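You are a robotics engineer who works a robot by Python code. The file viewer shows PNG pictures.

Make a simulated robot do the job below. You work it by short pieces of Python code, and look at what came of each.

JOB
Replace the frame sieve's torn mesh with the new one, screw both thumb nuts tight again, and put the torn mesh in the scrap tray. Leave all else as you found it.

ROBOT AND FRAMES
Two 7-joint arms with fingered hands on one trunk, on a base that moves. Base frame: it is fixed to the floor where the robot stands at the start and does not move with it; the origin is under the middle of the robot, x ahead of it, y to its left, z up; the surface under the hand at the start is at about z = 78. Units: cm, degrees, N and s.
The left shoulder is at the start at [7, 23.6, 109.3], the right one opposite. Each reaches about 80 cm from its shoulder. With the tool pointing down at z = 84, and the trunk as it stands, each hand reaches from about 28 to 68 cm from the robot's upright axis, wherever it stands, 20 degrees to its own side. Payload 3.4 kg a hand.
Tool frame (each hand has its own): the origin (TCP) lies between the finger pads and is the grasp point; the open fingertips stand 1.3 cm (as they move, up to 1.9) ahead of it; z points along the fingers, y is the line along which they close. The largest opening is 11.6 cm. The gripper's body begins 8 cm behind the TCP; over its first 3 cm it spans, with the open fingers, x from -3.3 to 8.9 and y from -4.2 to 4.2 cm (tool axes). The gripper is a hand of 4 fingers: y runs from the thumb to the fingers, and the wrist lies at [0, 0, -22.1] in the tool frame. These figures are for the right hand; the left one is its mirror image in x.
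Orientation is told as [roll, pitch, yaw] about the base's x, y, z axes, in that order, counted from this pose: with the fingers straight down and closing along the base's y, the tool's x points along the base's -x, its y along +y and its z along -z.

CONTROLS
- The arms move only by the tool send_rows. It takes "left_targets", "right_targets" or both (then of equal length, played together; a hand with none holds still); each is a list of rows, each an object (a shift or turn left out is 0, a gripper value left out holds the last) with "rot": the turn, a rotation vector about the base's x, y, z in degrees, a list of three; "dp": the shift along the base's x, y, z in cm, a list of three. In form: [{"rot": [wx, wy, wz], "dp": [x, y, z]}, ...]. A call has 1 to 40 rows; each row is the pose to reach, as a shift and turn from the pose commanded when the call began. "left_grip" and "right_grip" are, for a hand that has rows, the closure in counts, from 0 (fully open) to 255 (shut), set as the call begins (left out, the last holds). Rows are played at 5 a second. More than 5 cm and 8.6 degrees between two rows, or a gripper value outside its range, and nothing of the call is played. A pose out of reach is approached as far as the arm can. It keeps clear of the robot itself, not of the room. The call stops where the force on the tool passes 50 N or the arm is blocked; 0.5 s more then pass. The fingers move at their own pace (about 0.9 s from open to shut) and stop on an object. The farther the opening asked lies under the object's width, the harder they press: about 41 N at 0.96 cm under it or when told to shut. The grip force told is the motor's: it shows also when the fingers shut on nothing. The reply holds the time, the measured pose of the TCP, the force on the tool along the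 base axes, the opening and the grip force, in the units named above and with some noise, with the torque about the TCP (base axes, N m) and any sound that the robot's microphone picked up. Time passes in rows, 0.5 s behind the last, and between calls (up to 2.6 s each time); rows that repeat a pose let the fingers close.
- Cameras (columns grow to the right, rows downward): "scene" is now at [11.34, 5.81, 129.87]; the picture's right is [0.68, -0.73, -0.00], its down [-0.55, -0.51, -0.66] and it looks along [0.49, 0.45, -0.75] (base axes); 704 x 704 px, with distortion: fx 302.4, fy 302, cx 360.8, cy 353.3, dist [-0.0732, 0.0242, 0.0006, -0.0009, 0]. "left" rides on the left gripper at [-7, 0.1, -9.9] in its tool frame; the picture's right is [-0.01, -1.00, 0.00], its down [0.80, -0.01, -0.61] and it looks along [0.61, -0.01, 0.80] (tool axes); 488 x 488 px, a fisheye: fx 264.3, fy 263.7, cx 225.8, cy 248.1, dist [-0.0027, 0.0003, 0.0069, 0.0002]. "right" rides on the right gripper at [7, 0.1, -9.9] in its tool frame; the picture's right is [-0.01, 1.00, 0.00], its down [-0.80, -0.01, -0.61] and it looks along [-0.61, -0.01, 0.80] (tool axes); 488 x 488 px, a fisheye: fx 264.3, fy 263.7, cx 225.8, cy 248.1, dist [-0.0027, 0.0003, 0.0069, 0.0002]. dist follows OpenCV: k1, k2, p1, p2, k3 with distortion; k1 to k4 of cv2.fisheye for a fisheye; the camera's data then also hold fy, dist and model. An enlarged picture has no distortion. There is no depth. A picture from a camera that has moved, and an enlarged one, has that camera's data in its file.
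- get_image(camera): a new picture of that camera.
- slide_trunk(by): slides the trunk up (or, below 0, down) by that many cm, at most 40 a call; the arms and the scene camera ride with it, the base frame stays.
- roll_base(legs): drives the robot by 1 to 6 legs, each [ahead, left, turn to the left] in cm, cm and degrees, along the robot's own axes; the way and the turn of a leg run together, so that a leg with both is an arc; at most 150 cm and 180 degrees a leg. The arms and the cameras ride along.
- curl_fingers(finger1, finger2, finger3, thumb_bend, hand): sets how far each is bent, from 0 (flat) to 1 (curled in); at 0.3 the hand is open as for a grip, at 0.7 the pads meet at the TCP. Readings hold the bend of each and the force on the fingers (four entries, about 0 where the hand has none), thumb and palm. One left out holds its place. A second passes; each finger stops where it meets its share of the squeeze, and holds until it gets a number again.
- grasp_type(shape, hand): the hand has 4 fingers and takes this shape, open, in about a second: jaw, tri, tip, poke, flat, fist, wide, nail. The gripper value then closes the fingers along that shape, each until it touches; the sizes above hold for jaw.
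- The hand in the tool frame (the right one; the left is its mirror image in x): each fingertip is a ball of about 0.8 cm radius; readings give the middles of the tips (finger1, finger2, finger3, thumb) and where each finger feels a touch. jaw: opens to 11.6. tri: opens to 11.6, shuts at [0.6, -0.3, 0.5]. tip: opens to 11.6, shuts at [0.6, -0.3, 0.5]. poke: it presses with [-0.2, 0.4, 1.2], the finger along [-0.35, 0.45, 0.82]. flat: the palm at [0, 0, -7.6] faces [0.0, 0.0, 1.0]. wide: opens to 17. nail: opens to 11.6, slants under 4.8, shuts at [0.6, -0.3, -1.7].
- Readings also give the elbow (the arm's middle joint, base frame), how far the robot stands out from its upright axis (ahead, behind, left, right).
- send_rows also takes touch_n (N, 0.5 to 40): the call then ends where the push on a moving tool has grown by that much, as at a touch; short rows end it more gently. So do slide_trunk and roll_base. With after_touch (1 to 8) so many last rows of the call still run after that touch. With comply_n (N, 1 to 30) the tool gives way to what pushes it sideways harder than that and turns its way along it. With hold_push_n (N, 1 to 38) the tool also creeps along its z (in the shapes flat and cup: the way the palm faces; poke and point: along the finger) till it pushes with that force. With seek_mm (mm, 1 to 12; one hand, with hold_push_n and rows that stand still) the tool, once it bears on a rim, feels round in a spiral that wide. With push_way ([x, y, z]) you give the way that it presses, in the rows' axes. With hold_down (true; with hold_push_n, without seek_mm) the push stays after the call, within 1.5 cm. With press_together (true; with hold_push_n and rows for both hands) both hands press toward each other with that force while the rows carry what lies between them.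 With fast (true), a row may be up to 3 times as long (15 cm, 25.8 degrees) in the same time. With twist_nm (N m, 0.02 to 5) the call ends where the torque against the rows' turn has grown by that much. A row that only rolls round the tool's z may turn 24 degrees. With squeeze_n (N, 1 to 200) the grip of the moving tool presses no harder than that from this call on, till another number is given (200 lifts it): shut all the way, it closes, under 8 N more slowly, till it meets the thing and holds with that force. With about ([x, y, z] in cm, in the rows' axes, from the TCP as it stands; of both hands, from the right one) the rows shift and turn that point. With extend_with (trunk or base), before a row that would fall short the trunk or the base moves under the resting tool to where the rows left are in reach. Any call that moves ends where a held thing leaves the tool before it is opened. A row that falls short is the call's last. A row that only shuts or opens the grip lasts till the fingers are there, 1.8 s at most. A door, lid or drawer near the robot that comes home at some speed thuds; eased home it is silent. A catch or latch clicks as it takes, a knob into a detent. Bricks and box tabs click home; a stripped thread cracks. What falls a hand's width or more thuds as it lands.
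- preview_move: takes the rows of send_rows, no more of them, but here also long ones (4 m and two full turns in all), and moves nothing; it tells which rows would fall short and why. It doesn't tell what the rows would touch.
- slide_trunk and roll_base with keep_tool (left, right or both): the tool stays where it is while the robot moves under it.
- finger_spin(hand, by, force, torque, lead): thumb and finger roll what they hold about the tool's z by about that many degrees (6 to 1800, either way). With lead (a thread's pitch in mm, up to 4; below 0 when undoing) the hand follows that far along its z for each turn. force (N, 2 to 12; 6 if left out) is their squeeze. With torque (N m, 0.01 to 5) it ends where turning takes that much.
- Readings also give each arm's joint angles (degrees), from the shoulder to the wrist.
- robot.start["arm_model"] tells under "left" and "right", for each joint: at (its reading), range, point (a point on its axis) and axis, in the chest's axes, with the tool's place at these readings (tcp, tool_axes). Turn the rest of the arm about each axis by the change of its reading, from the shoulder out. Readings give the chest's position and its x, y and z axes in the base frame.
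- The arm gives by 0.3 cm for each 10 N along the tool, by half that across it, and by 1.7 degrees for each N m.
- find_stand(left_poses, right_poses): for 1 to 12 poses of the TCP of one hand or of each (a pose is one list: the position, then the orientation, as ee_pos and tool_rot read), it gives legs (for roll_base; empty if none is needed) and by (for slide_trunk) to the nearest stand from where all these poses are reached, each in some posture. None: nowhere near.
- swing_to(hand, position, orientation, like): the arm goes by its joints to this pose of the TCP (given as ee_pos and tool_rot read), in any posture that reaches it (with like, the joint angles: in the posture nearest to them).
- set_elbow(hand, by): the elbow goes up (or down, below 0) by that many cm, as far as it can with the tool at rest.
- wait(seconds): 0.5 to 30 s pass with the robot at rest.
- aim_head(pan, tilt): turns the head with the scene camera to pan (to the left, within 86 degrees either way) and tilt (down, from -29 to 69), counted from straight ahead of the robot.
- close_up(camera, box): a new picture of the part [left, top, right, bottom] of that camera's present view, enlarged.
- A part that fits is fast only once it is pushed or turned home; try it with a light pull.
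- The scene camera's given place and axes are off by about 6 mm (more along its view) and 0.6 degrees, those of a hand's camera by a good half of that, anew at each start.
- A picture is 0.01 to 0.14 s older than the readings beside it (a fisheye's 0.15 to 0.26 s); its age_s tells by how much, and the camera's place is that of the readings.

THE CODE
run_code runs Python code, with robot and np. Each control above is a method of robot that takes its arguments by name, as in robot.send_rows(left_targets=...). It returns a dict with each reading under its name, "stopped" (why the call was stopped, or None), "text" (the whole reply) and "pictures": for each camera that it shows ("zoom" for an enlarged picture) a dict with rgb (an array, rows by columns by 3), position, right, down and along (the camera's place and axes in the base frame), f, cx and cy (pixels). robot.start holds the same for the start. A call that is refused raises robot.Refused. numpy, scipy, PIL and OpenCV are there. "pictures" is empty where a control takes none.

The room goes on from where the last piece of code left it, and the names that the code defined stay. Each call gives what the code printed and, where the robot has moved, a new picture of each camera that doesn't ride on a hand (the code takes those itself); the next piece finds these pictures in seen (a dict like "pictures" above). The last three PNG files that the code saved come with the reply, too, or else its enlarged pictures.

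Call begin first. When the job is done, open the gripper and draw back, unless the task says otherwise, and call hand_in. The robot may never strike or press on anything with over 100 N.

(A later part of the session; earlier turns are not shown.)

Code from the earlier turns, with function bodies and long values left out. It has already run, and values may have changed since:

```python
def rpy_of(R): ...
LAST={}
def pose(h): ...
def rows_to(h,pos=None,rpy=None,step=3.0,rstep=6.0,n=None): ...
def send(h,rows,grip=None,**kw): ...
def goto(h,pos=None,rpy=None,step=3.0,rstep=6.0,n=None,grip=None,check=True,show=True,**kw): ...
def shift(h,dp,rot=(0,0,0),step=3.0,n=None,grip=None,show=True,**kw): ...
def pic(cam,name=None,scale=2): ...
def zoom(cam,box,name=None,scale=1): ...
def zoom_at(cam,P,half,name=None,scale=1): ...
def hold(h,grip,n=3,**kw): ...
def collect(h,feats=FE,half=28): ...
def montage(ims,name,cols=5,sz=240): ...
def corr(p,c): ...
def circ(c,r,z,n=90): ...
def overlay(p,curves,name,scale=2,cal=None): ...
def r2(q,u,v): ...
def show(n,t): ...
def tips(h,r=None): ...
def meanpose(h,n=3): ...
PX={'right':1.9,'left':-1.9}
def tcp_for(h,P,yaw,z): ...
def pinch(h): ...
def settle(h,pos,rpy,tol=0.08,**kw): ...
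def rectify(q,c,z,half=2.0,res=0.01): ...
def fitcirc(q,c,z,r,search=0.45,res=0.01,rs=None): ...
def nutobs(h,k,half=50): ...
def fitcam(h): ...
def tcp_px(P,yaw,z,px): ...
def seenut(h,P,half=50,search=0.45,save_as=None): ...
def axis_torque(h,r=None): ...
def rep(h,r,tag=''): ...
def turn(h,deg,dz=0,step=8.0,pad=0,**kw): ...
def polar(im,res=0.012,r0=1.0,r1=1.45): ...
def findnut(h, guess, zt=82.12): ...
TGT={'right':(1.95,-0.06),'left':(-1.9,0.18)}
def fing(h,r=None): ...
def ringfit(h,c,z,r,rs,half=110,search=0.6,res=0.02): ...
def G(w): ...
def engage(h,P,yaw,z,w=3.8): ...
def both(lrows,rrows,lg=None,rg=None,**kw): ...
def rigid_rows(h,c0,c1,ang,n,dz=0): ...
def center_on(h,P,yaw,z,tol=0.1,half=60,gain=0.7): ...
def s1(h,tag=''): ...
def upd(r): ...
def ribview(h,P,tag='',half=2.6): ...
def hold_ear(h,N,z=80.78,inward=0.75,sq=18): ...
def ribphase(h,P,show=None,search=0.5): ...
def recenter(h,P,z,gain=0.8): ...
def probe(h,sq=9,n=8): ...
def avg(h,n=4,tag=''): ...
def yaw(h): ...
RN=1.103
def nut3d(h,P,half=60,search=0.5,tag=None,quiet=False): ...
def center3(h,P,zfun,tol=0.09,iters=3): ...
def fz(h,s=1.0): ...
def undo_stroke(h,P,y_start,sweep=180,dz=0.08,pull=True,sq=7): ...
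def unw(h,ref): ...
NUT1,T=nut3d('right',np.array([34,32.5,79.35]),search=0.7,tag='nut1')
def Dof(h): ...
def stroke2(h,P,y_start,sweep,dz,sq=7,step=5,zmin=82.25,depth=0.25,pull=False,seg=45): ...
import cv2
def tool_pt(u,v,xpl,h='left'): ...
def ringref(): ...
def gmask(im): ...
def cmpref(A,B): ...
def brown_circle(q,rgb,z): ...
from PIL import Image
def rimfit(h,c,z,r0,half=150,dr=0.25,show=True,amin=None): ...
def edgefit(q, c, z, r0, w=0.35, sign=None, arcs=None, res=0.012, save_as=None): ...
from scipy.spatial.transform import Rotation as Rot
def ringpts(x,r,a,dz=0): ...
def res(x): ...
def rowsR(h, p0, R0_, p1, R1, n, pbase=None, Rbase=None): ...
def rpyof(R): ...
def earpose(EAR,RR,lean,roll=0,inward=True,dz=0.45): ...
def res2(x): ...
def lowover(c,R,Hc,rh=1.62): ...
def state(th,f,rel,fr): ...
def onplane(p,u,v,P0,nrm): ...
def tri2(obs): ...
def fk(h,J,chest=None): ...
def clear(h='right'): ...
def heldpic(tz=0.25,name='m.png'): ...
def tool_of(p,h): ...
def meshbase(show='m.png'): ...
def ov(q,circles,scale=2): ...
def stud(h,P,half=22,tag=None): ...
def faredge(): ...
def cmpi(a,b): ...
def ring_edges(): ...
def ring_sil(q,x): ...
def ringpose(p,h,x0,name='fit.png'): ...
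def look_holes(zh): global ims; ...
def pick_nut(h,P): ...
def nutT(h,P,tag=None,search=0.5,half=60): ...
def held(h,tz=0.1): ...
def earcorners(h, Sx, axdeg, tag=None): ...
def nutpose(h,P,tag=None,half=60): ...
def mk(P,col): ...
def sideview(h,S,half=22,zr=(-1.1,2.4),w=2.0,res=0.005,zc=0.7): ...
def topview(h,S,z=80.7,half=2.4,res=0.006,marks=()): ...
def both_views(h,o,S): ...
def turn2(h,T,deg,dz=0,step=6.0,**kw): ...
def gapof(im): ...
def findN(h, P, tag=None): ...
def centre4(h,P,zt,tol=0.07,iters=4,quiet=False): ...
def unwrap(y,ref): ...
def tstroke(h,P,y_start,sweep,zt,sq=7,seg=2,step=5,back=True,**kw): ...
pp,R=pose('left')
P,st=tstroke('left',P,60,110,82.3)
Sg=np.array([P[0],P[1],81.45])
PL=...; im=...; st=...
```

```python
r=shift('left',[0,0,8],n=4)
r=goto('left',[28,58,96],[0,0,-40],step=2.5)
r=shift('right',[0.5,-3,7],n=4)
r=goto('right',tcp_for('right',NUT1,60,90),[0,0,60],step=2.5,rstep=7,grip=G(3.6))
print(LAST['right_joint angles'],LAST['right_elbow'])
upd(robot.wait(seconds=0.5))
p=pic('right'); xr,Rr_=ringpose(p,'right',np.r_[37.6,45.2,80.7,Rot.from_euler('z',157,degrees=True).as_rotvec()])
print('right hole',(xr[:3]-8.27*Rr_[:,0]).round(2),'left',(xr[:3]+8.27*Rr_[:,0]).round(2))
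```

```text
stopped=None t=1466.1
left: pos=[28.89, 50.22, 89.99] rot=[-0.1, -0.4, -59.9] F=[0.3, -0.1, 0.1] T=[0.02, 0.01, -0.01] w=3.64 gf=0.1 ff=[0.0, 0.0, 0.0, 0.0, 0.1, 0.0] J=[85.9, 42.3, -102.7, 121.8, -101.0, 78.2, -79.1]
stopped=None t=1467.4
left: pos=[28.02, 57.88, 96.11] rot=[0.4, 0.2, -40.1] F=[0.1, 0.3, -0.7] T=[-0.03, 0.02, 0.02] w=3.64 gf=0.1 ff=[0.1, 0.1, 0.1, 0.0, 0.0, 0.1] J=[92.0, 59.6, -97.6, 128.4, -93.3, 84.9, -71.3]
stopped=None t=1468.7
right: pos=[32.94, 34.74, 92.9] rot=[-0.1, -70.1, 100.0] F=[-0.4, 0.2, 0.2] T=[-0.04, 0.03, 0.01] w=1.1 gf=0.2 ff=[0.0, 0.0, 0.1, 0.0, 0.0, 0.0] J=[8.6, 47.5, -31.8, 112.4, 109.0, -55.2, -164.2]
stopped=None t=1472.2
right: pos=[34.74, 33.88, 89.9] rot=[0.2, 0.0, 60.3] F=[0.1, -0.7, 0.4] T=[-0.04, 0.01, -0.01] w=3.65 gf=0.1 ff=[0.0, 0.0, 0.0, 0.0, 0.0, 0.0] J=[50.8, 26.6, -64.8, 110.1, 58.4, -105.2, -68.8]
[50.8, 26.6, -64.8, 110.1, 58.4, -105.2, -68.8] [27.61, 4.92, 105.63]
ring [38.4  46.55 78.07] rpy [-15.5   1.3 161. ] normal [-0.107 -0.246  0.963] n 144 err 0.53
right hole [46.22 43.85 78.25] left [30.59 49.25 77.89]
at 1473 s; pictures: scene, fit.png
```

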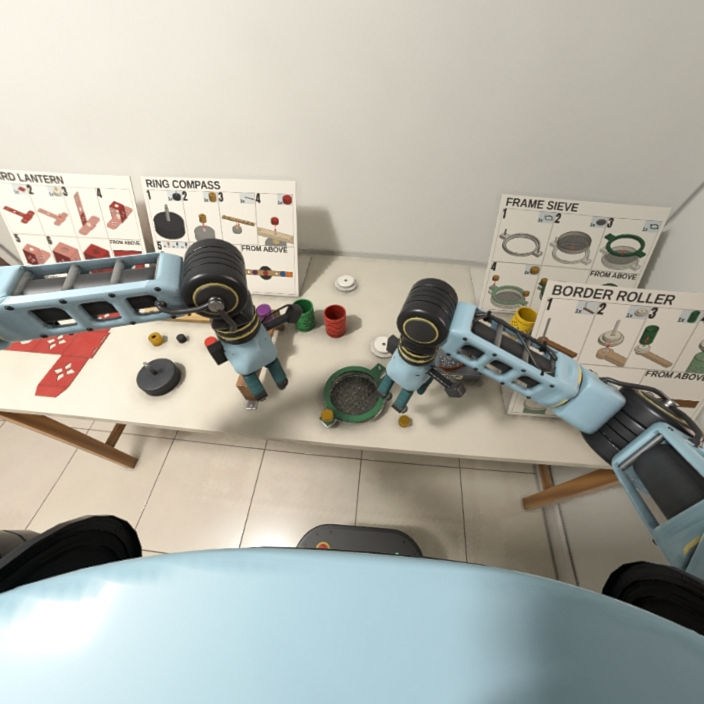

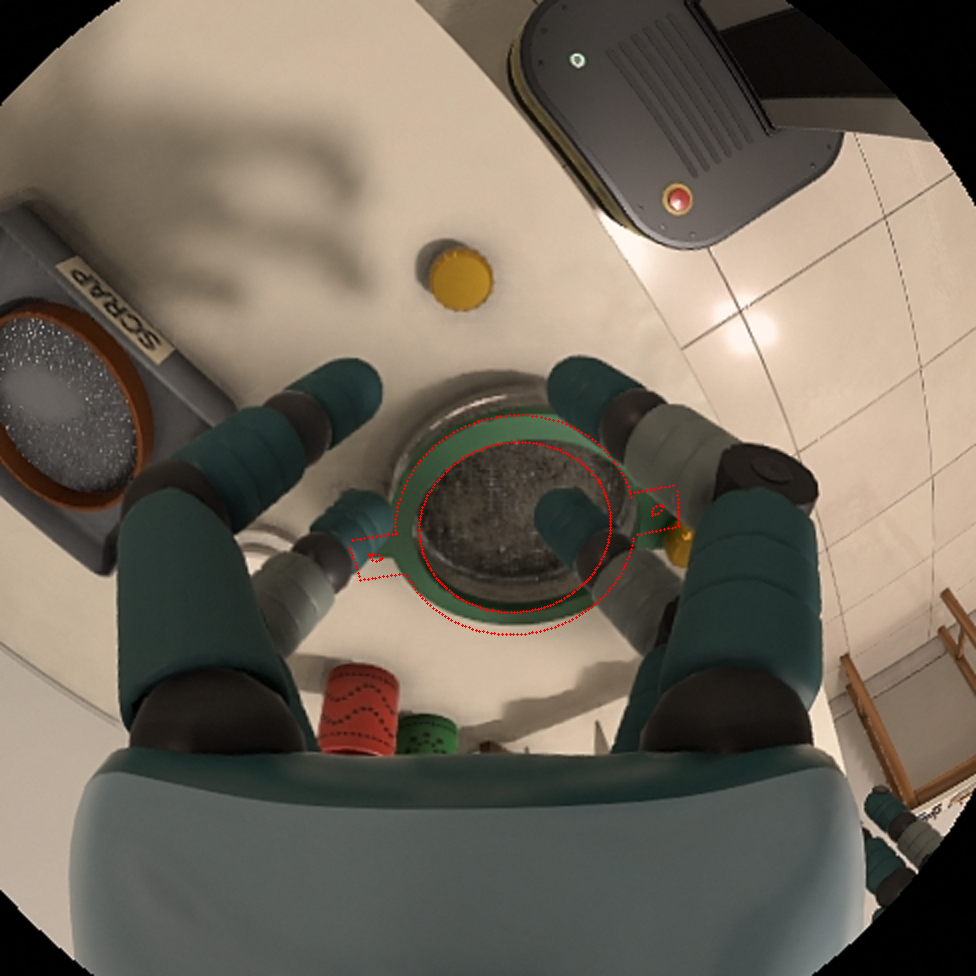

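```python
import inspect
r=robot.wait(seconds=0.5); upd(r)
print(r['text'][:1500])
pic('right','r.png'); pic('scene','s.png')
```

```text
clock: 1473.2
left_ee_pos: [28.0, 57.88, 96.08]
left_tool_rot: [0.4, 0.2, -40.1]
left_ft_force: [0.6, 0.1, -0.1]
left_mean force: [0.21, -0.17, -0.26]
left_wrist_torque: [0.01, 0.03, 0.01]
left_width: 3.64
left_finger_force: 0.1
left_shape: tip
left_bend: [0.58, 0.58, 0.58, 0.57]
left_finger forces: [0.0, 0.0, 0.1, 0.1, 0.0, 0.0]
left_fingertips: [[-1.94, 2.63, 0.49], [1.86, 2.61, 0.39], [1.94, -2.55, 0.4], [-1.87, -2.61, 0.56]]
left_joint angles: [92.3, 59.6, -97.4, 128.6, -92.9, 85.3, -71.3]
left_elbow: [9.64, 82.16, 121.02]
right_ee_pos: [34.75, 33.88, 89.87]
right_tool_rot: [0.2, 0.0, 60.3]
right_ft_force: [0.2, -0.7, 0.1]
right_mean force: [-0.35, 0.34, 0.02]
right_wrist_torque: [0.04, -0.01, 0.0]
right_width: 3.65
right_finger_force: 0.1
right_shape: tip
right_bend: [0.58, 0.57, 0.58, 0.57]
right_finger forces: [0.1, 0.1, 0.0, 0.0, 0.1, 0.0]
right_fingertips: [[1.86, 2.63, 0.56], [-1.86, 2.63, 0.51], [-1.88, -2.61, 0.36], [1.75, -2.51, 0.41]]
right_joint angles: [50.8, 26.6, -64.8, 110.1, 58.4, -105.1, -68.9]
right_elbow: [27.61, 4.92, 105.63]
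trunk travel left (down, up): [-71.6, 22.4]
robot x, y, heading: [-5.49, 33.29, 10.1]
stands out: [46.3, 26.3, 52.1, 40.2]
chest position: [-5.05, 33.01, 120.93]
chest axes: [[0.9844, 0.1762, -0.0025], [-0.1762, 0.9844, -0.0006], [0.0024, 0.001, 1.0]]
head pan, tilt: [5.1, 55.0]
stops so far: 1, the hardest at 94 N
at 1473 s; pictures: scene, r.png, s.png
```

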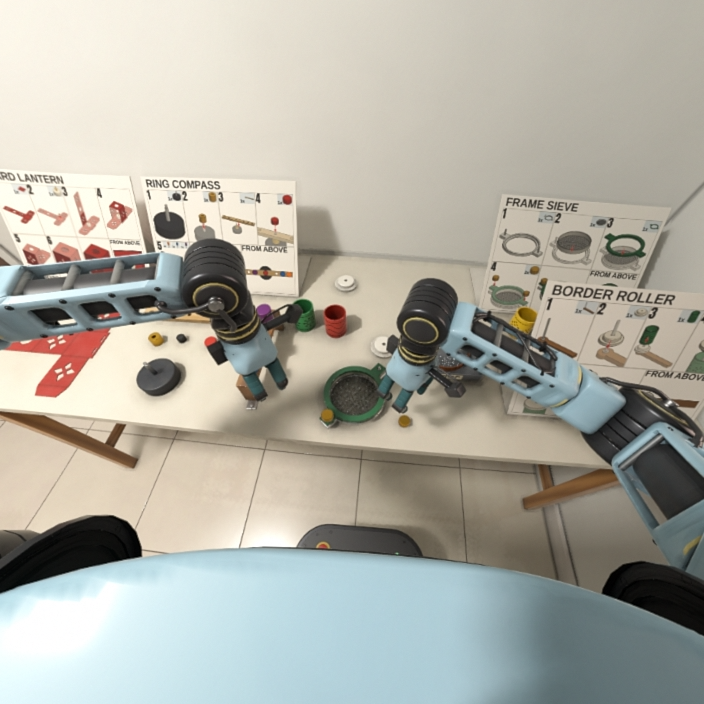

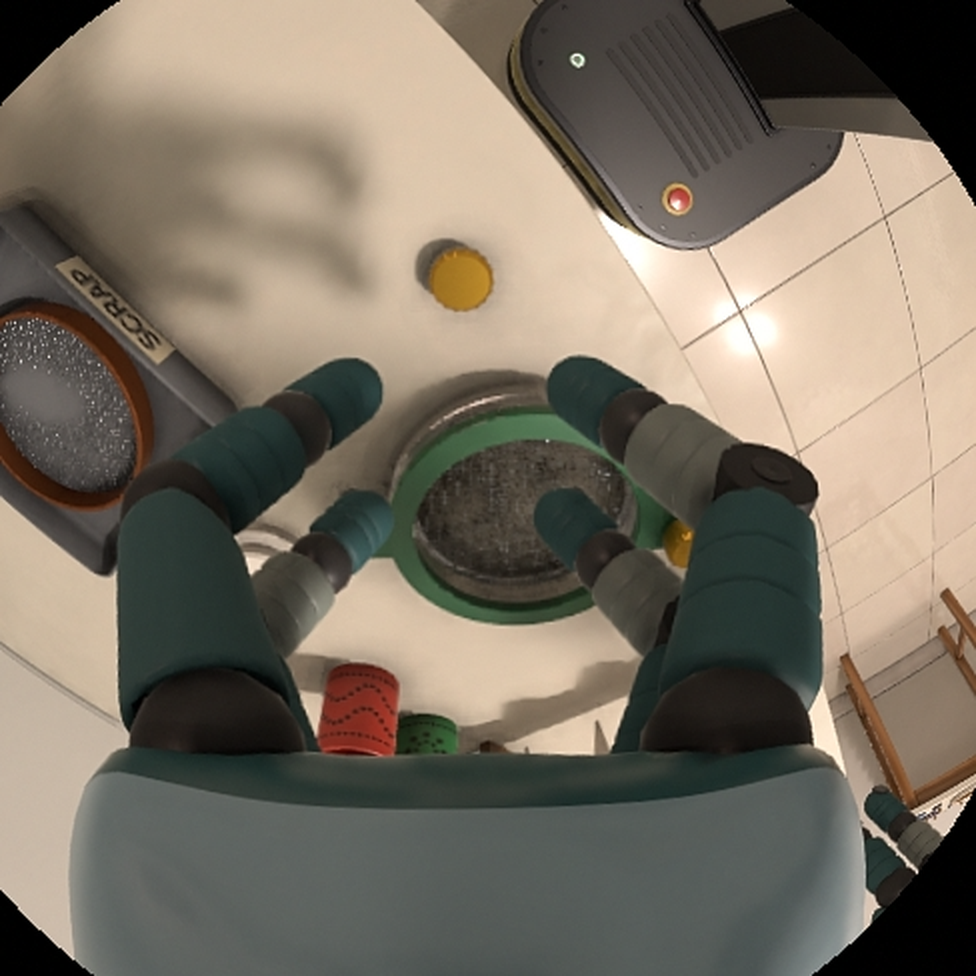

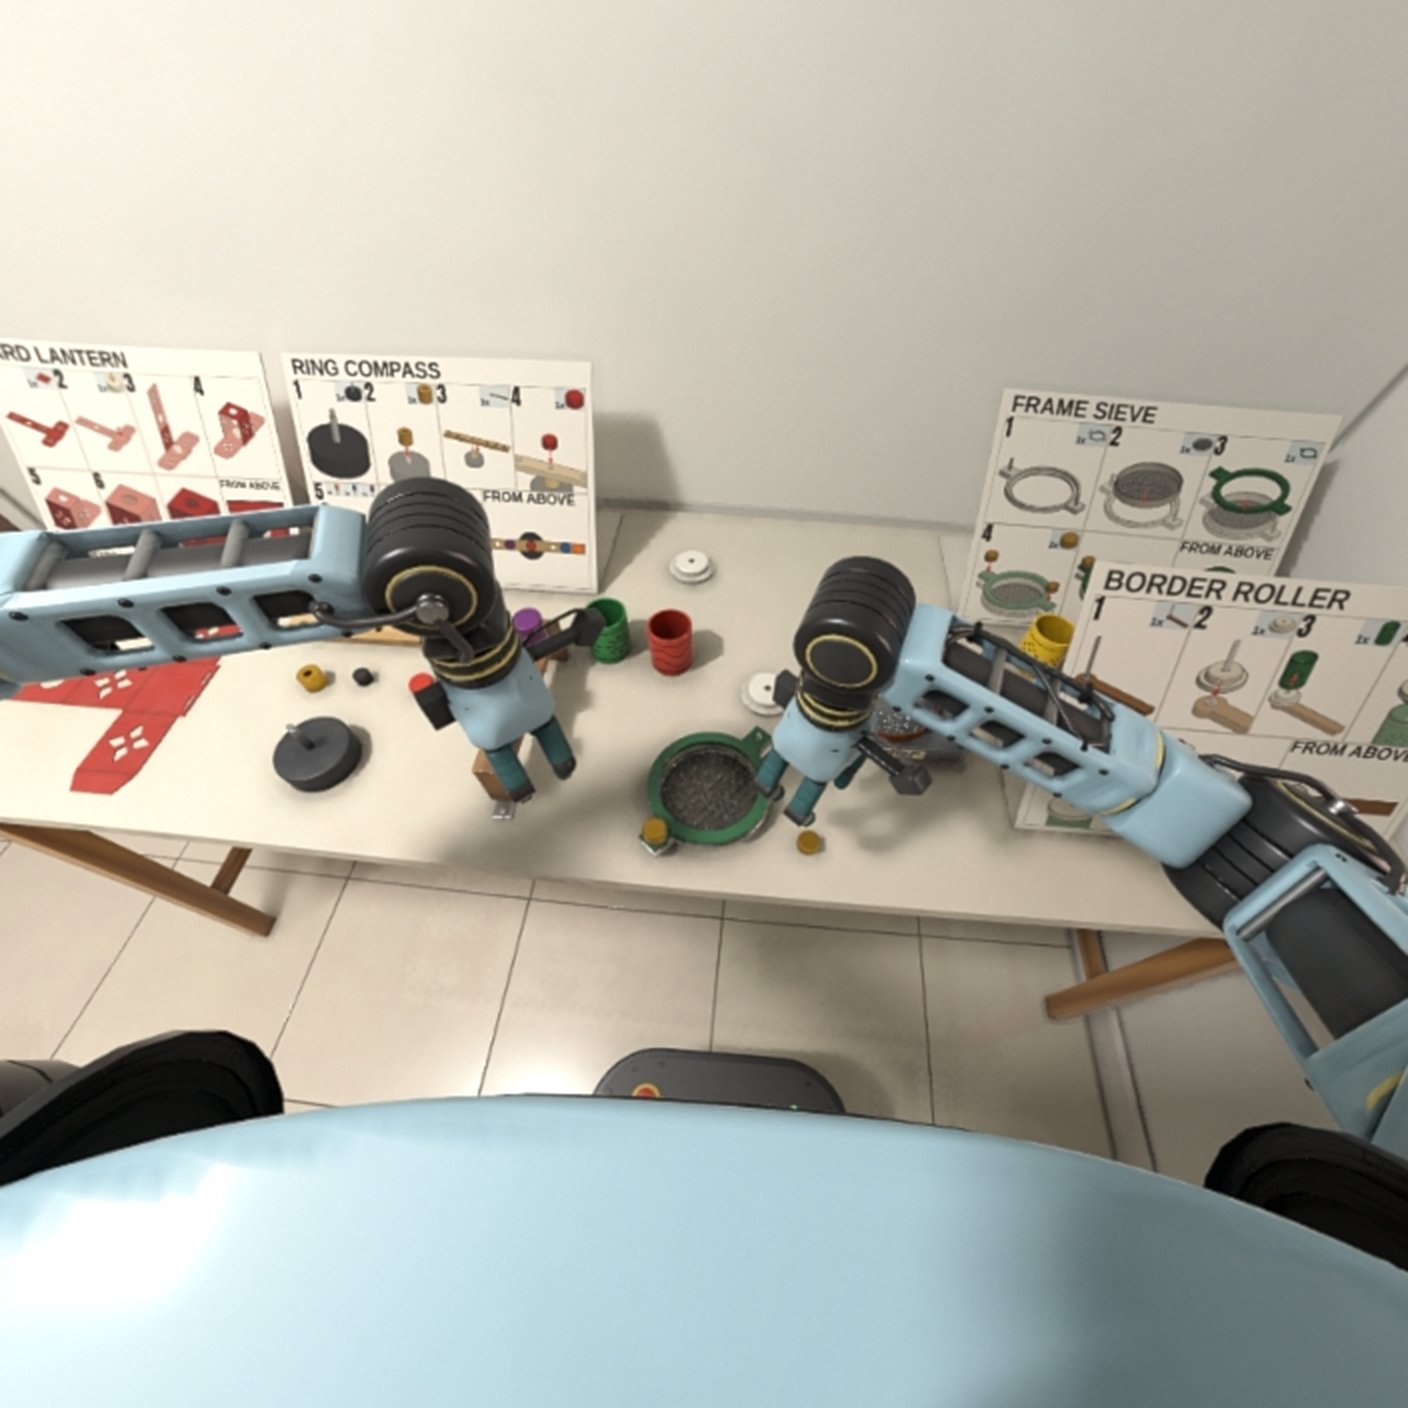

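```python
clear()
print(NUT1,PL,TGT,PX,RN)
```

```text
elbow [ 27.8   4.7 105.7] axis-to-board-top: upper 29.1 fore 26.0
[33.8758706  32.36029216 79.30151288] [30.02845561 48.48553682 82.42      ] {'right': (2.03, -0.04), 'left': (-1.88, 0.05)} {'right': 1.9, 'left': -1.9} 1.103
at 1473 s; pictures: none, as the robot has not moved
```

```python
h='right'
goto(h,tcp_for(h,NUT1,60,81.6),[0,0,60],step=1.5,touch_n=5)
upd(robot.wait(seconds=0.6))
ims=[]; C,T=findN(h,NUT1,tag='nut1'); print(C.round(2),T.round(2))
montage(ims,'m.png',1,600); pic('right','r.png'); clear()
```

```text
stopped=None t=1477.0
right: pos=[34.96, 34.16, 81.63] rot=[0.2, 0.0, 59.9] F=[-0.2, -0.3, 0.0] T=[0.01, -0.01, 0.01] w=3.65 gf=0.1 ff=[0.1, 0.1, 0.0, 0.0, 0.1, 0.0] J=[45.1, 26.1, -70.6, 102.0, 50.7, -94.3, -72.3]
[33.93 32.46 79.35] [2.02 0.01 2.2 ]
elbow [ 26.1   4.7 103.4] axis-to-board-top: upper 30.8 fore 26.4
at 1478 s; pictures: scene, m.png, r.png
```

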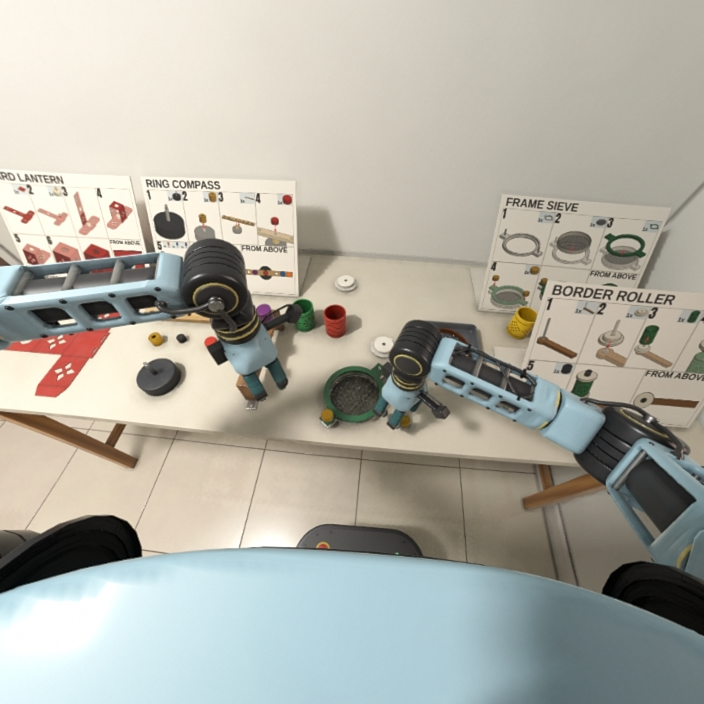

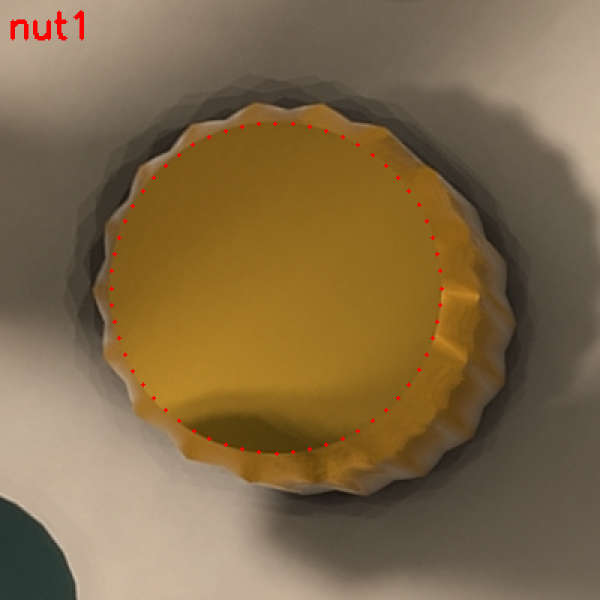

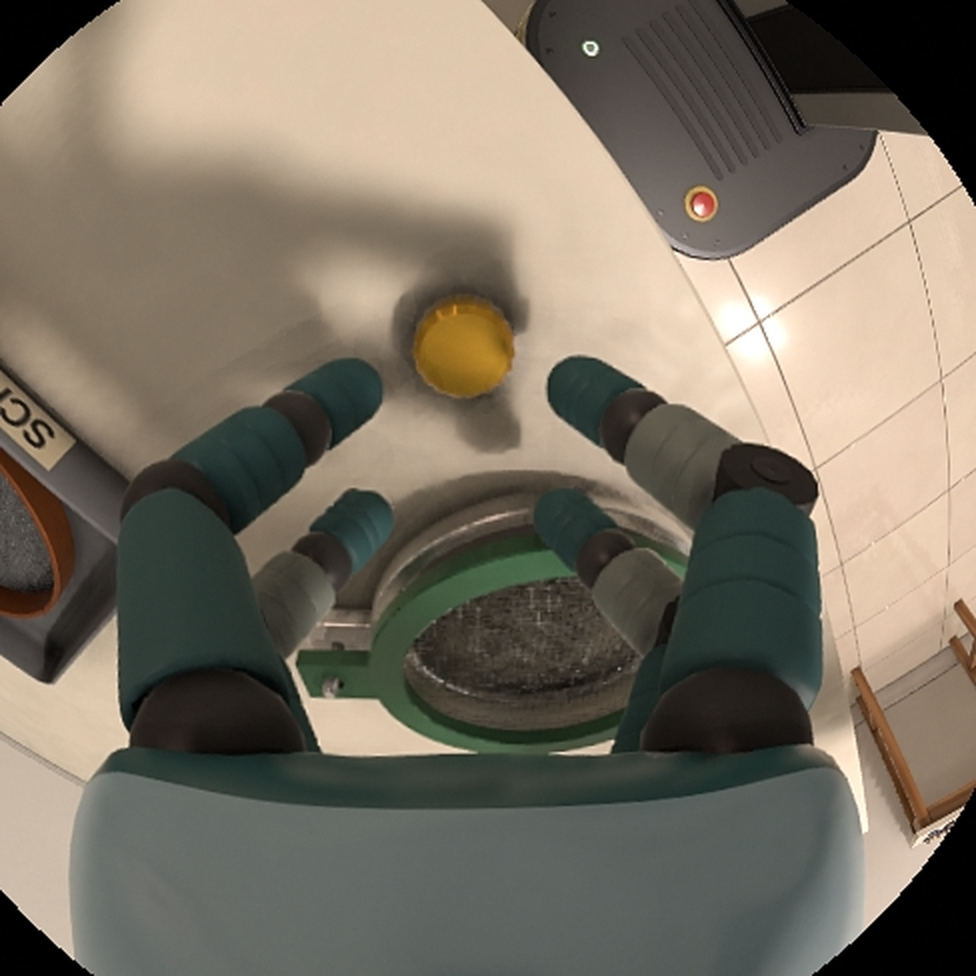

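```python
ims=[]; C1,T1=pick_nut('right',C)
print(C1.round(2),T1.round(2))
montage(ims,'m.png',2,500); pic('right','r.png')
```

```text
centred [33.89 32.42 79.4 ] tool [2.03 0.07 0.49] iters 2
stopped=stopped in row 7 (right hand): the force on the tool changed by as much as was asked; the commanded pose now lies on the row's line, as far along as the tool got t=1483.8
right: pos=[34.68, 34.27, 79.38] rot=[0.2, 0.0, 59.9] F=[-0.3, -0.9, 1.0] T=[0.05, 0.02, 0.04] w=3.66 gf=0.1 ff=[0.1, 1.6, 0.0, 0.0, 0.1, 0.0] J=[43.6, 25.4, -72.0, 99.4, 48.9, -91.3, -73.1]
f 1.59
None tip w 1.48 gf 4.6 bend [0.63, 0.72, 0.7, 0.61] [[1.97, 1.8, 0.38], [-1.89, 0.43, 0.36], [-1.9, -0.82, 0.43], [1.79, -2.0, 0.45]] [4.3, 0.0, 0.1, 0.0, 4.5, 0.0]
[[1.99, 1.22, 0.46], None, None, [2.07, -1.38, 0.39]] f 1.76 [34.67 34.23 79.4 ]
   right nut3d [33.84 32.29 79.3 ] r=1.092 tool [ 2.1  -0.26  0.1 ] n=125
stopped=None t=1488.2
right: pos=[34.81, 34.14, 80.03] rot=[0.2, 0.0, 59.9] F=[0.1, 0.7, -0.6] T=[0.04, -0.01, 0.0] w=1.42 gf=2.6 ff=[2.5, 0.0, 0.0, 0.0, 2.5, 0.0] J=[44.0, 25.7, -71.7, 100.2, 49.4, -92.1, -72.9]
   right nut3d [34.02 32.27 79.8 ] r=1.081 tool [ 2.01 -0.26  0.23] n=121
None tip w 1.42 gf 2.6 bend [0.63, 0.72, 0.7, 0.62] [[1.88, 1.81, 0.5], [-1.86, 0.4, 0.49], [-1.86, -0.78, 0.51], [1.77, -1.99, 0.46]] [2.5, 0.0, 0.0, 0.0, 2.5, 0.0]
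[34.02 32.27 79.8 ] [ 2.01 -0.26  0.23]
at 1488 s; pictures: scene, m.png, r.png
```

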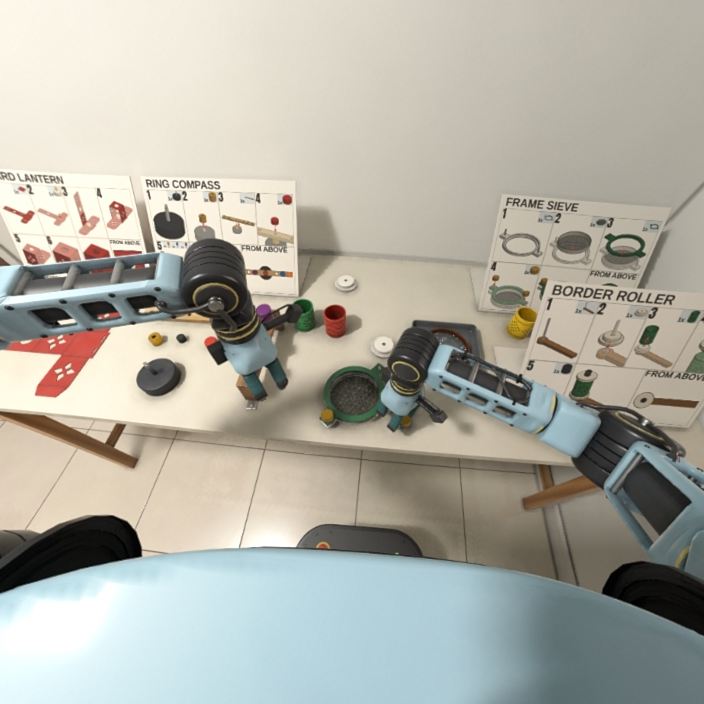

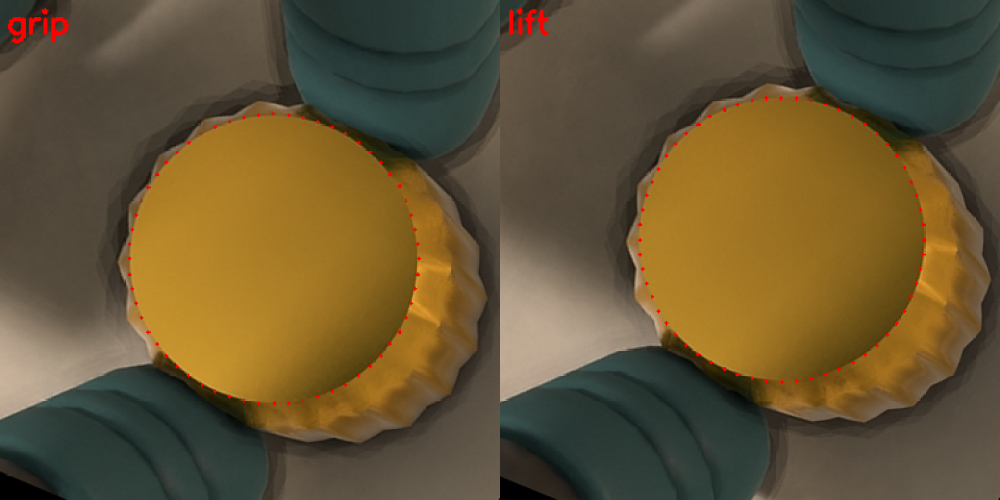

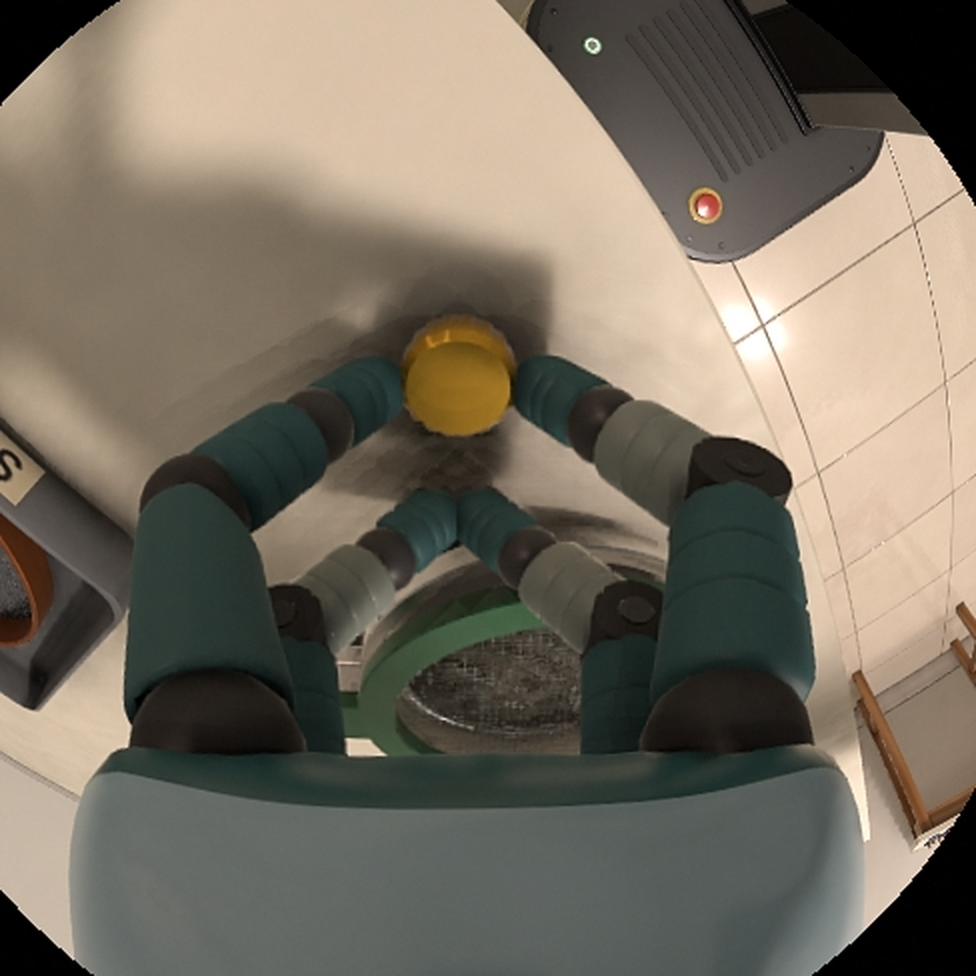

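```python
h='right'; ims=[]
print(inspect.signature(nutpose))
for i in range(2):
    upd(robot.wait(seconds=1.0)); fing(h); C,T=nutT(h,held(h,0.2)); print(C.round(2),T.round(2))
nutpose(h,C,tag='a')
montage(ims,'m.png',1,600)
```

```text
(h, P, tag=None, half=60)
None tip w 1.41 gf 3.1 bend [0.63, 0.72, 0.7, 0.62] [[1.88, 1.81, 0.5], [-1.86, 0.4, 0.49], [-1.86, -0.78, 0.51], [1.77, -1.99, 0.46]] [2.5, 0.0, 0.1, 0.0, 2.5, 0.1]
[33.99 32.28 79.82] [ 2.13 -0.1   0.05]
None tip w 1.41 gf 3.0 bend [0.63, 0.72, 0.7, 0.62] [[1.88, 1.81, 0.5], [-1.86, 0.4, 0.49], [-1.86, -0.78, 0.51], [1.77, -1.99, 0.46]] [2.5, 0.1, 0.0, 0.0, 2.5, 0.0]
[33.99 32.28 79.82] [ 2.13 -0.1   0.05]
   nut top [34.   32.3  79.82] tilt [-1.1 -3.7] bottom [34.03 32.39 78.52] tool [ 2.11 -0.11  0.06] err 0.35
at 1490 s; pictures: scene, m.png
```

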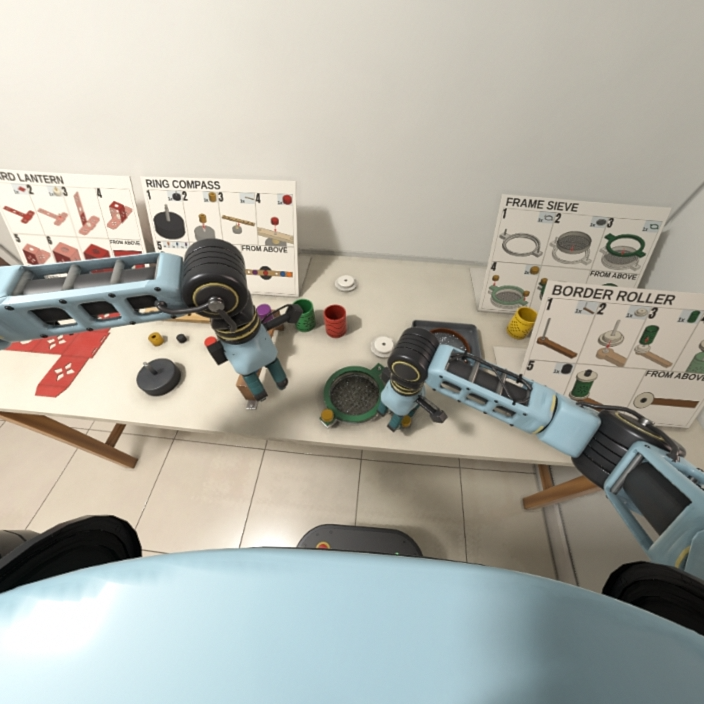

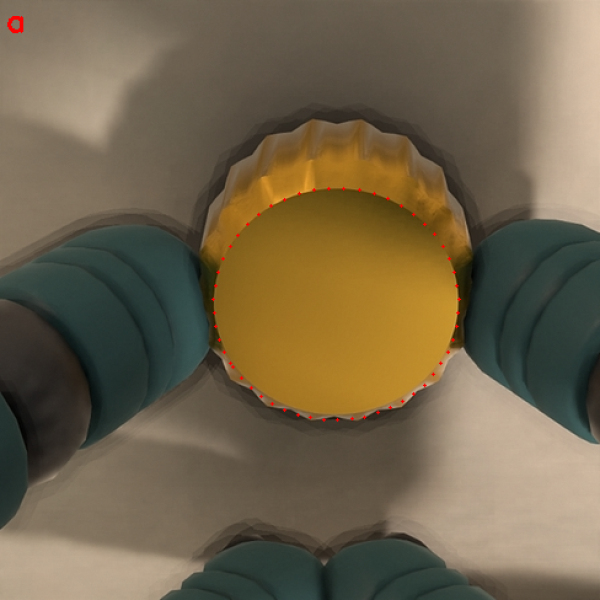

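```python
h='right'
hold(h,255,4,squeeze_n=7); fing(h); C,T=nutT(h,held(h,0.1)); print(C.round(2),T.round(2))
shift(h,[0,0,3],step=0.8); fing(h); upd(robot.wait(seconds=0.5)); C,T=nutT(h,held(h,0.1)); print(C.round(2),T.round(2))
ims=[]; nutpose(h,C,tag='a'); montage(ims,'m.png',1,600)
```

```text
None tip w 1.41 gf 3.3 bend [0.63, 0.72, 0.7, 0.62] [[1.88, 1.81, 0.5], [-1.86, 0.4, 0.49], [-1.86, -0.78, 0.51], [1.77, -1.99, 0.46]] [2.6, 0.1, 0.0, 0.0, 2.5, 0.0]
[34.   32.29 79.8 ] [ 2.13 -0.11  0.07]
stopped=None t=1492.3
right: pos=[34.82, 34.27, 82.87] rot=[0.2, 0.0, 59.9] F=[-0.3, -0.5, -0.4] T=[0.03, -0.01, 0.01] w=1.41 gf=3.4 ff=[2.6, 0.0, 0.1, 0.1, 2.5, 0.0] J=[45.8, 26.1, -69.9, 103.7, 51.6, -96.1, -71.4]
None tip w 1.41 gf 3.4 bend [0.63, 0.72, 0.7, 0.62] [[1.88, 1.81, 0.5], [-1.86, 0.4, 0.49], [-1.86, -0.78, 0.51], [1.77, -1.99, 0.46]] [2.6, 0.0, 0.1, 0.1, 2.5, 0.0]
[33.81 32.36 82.88] [ 2.13 -0.11  0.07]
   nut top [33.83 32.38 82.86] tilt [-0.9 -3.3] bottom [33.85 32.46 81.56] tool [ 2.11 -0.11  0.09] err 0.29
at 1493 s; pictures: scene, m.png
```

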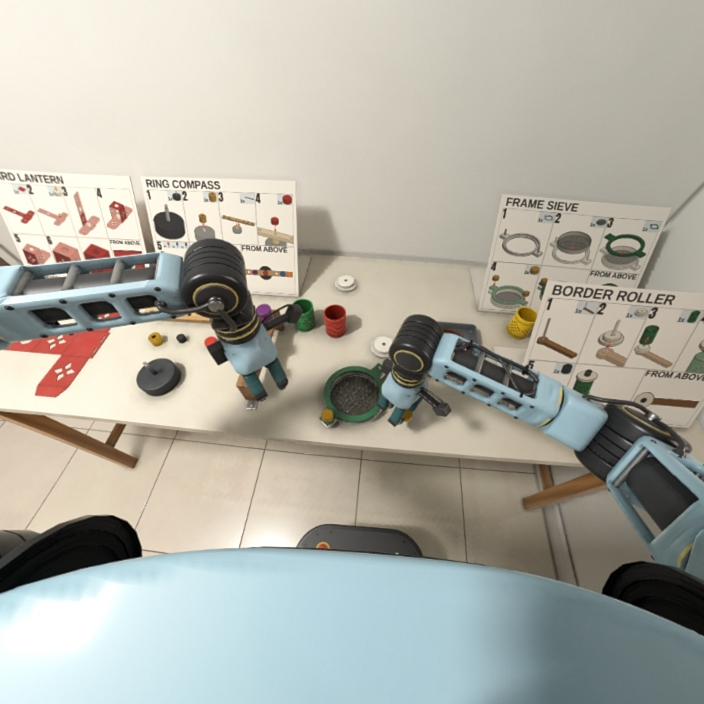

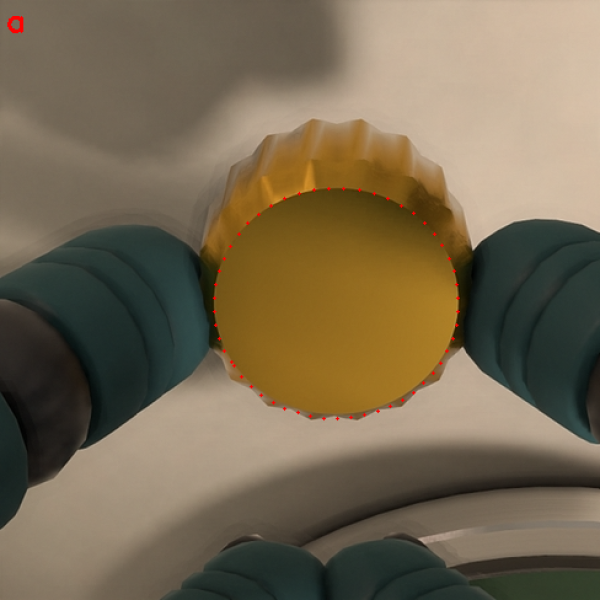

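```python
h='right'
shift(h,[0,0,5.6],step=1.2,show=False)
SR=np.array([45.2,42.0,81.4])
goto(h,tcp_for(h,SR,50,88.5),[0,0,50],step=1.2,rstep=3,touch_n=6); clear()
upd(robot.wait(seconds=0.8)); fing(h)
C,T=nutT(h,held(h,0.1)); print(C.round(2),T.round(2))
pic('right','r.png')
Image.fromarray(topview(h,SR,80.7,2.4,0.006)).save('m.png')
```

```text
stopped=None t=1501.1
right: pos=[46.31, 43.64, 88.65] rot=[-0.4, 0.3, 49.8] F=[0.2, -0.5, -0.4] T=[-0.01, -0.01, 0.0] w=1.41 gf=3.1 ff=[2.4, 0.0, 0.1, 0.0, 2.5, 0.0] J=[63.0, 0.5, -65.3, 60.7, 54.1, -95.9, -77.3]
elbow [ 30.   17.7 109.4] axis-to-board-top: upper 27.0 fore 25.5
None tip w 1.41 gf 3.4 bend [0.63, 0.72, 0.7, 0.62] [[1.88, 1.81, 0.5], [-1.86, 0.4, 0.49], [-1.86, -0.78, 0.51], [1.77, -1.99, 0.46]] [2.5, 0.0, 0.0, 0.0, 2.5, 0.0]
[44.97 41.87 88.52] [ 2.16 -0.1   0.06]
at 1502 s; pictures: scene, r.png, m.png
```

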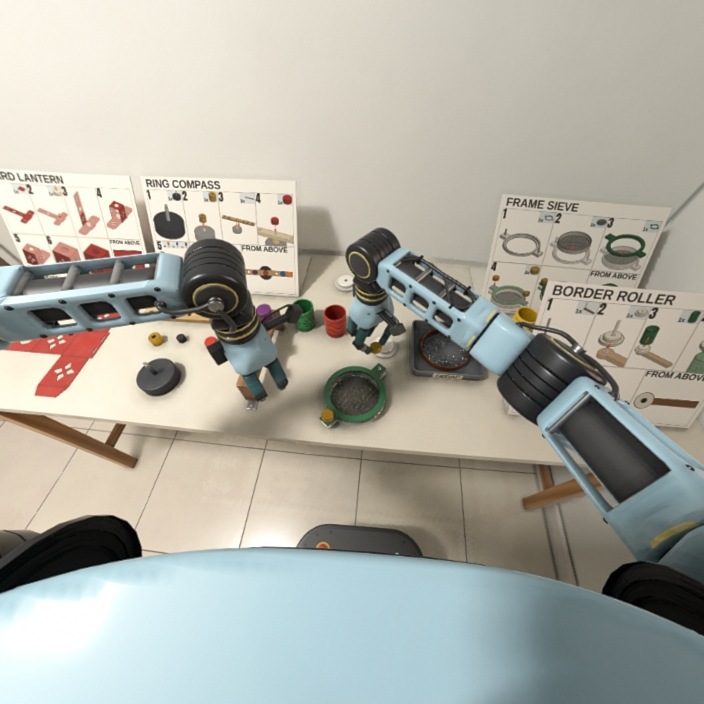

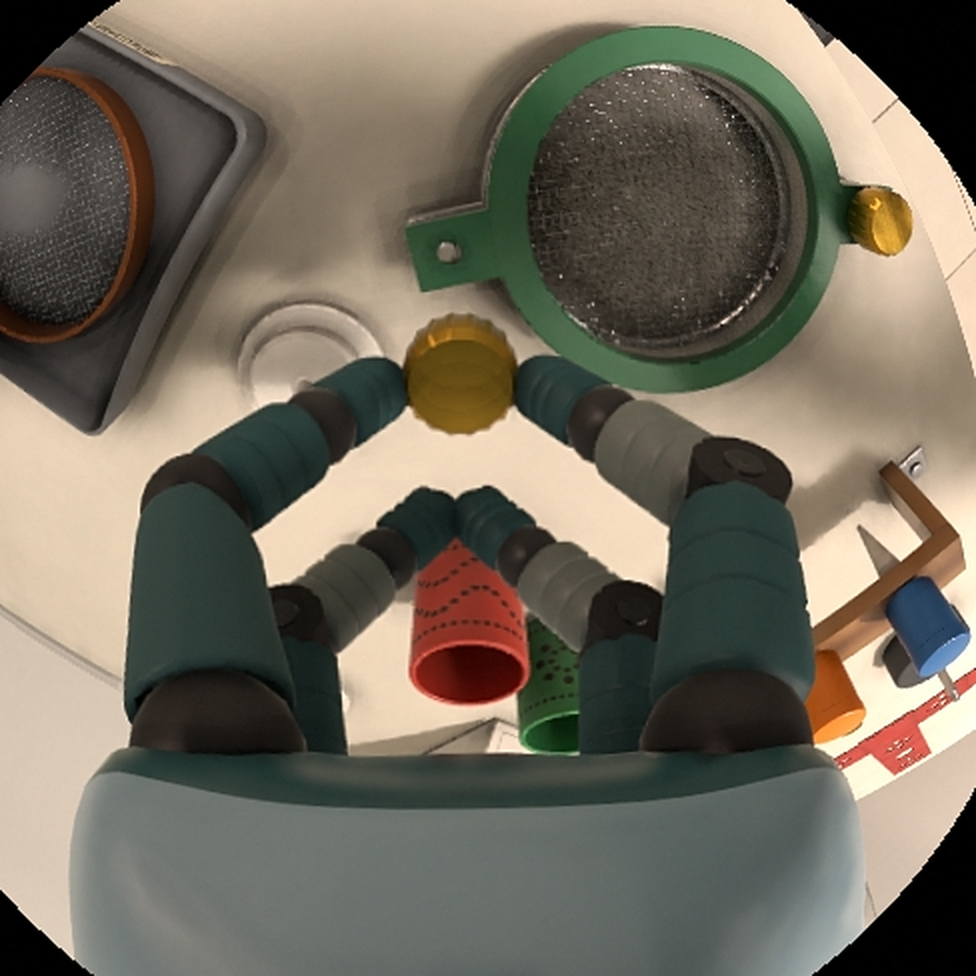

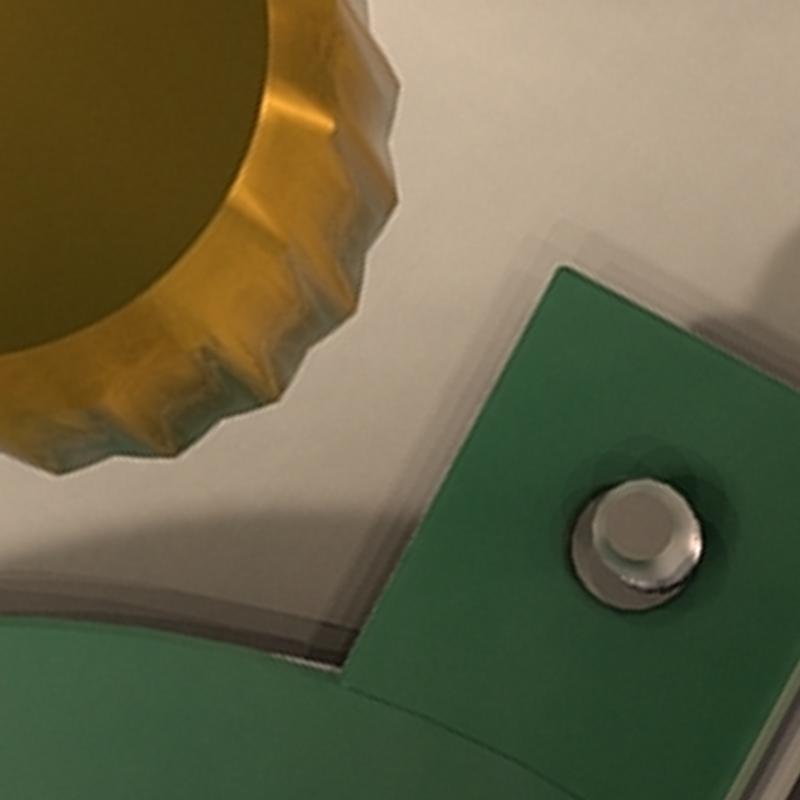

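```python
h='right'
p=pic('right')
x,R=ringpose(p,h,np.array([37.3,44.5,80.7,0,0,np.radians(151)]),name='fit.png')
ims=[]
SR=np.array([44.35,40.58,81.4])
for i in range(2): S1=stud(h,SR,tag='stud')
montage(ims,'m.png',2,500)
a=topview(h,S1,80.7,2.4,0.006,[(S1,(0,0,255))]); Image.fromarray(a).save('t.png')
```

```text
ring [37.08 44.43 80.89] rpy [ 3.000e-01 -1.000e-01  1.516e+02] normal [0.003 0.004 1.   ] n 333 err 0.21
right stud [44.34 40.48 81.4 ] 0.21 cam [41.84 38.16 98.6 ]
right stud [44.34 40.48 81.4 ] 0.21 cam [41.84 38.16 98.6 ]
at 1502 s; pictures: fit.png, m.png, t.png
```

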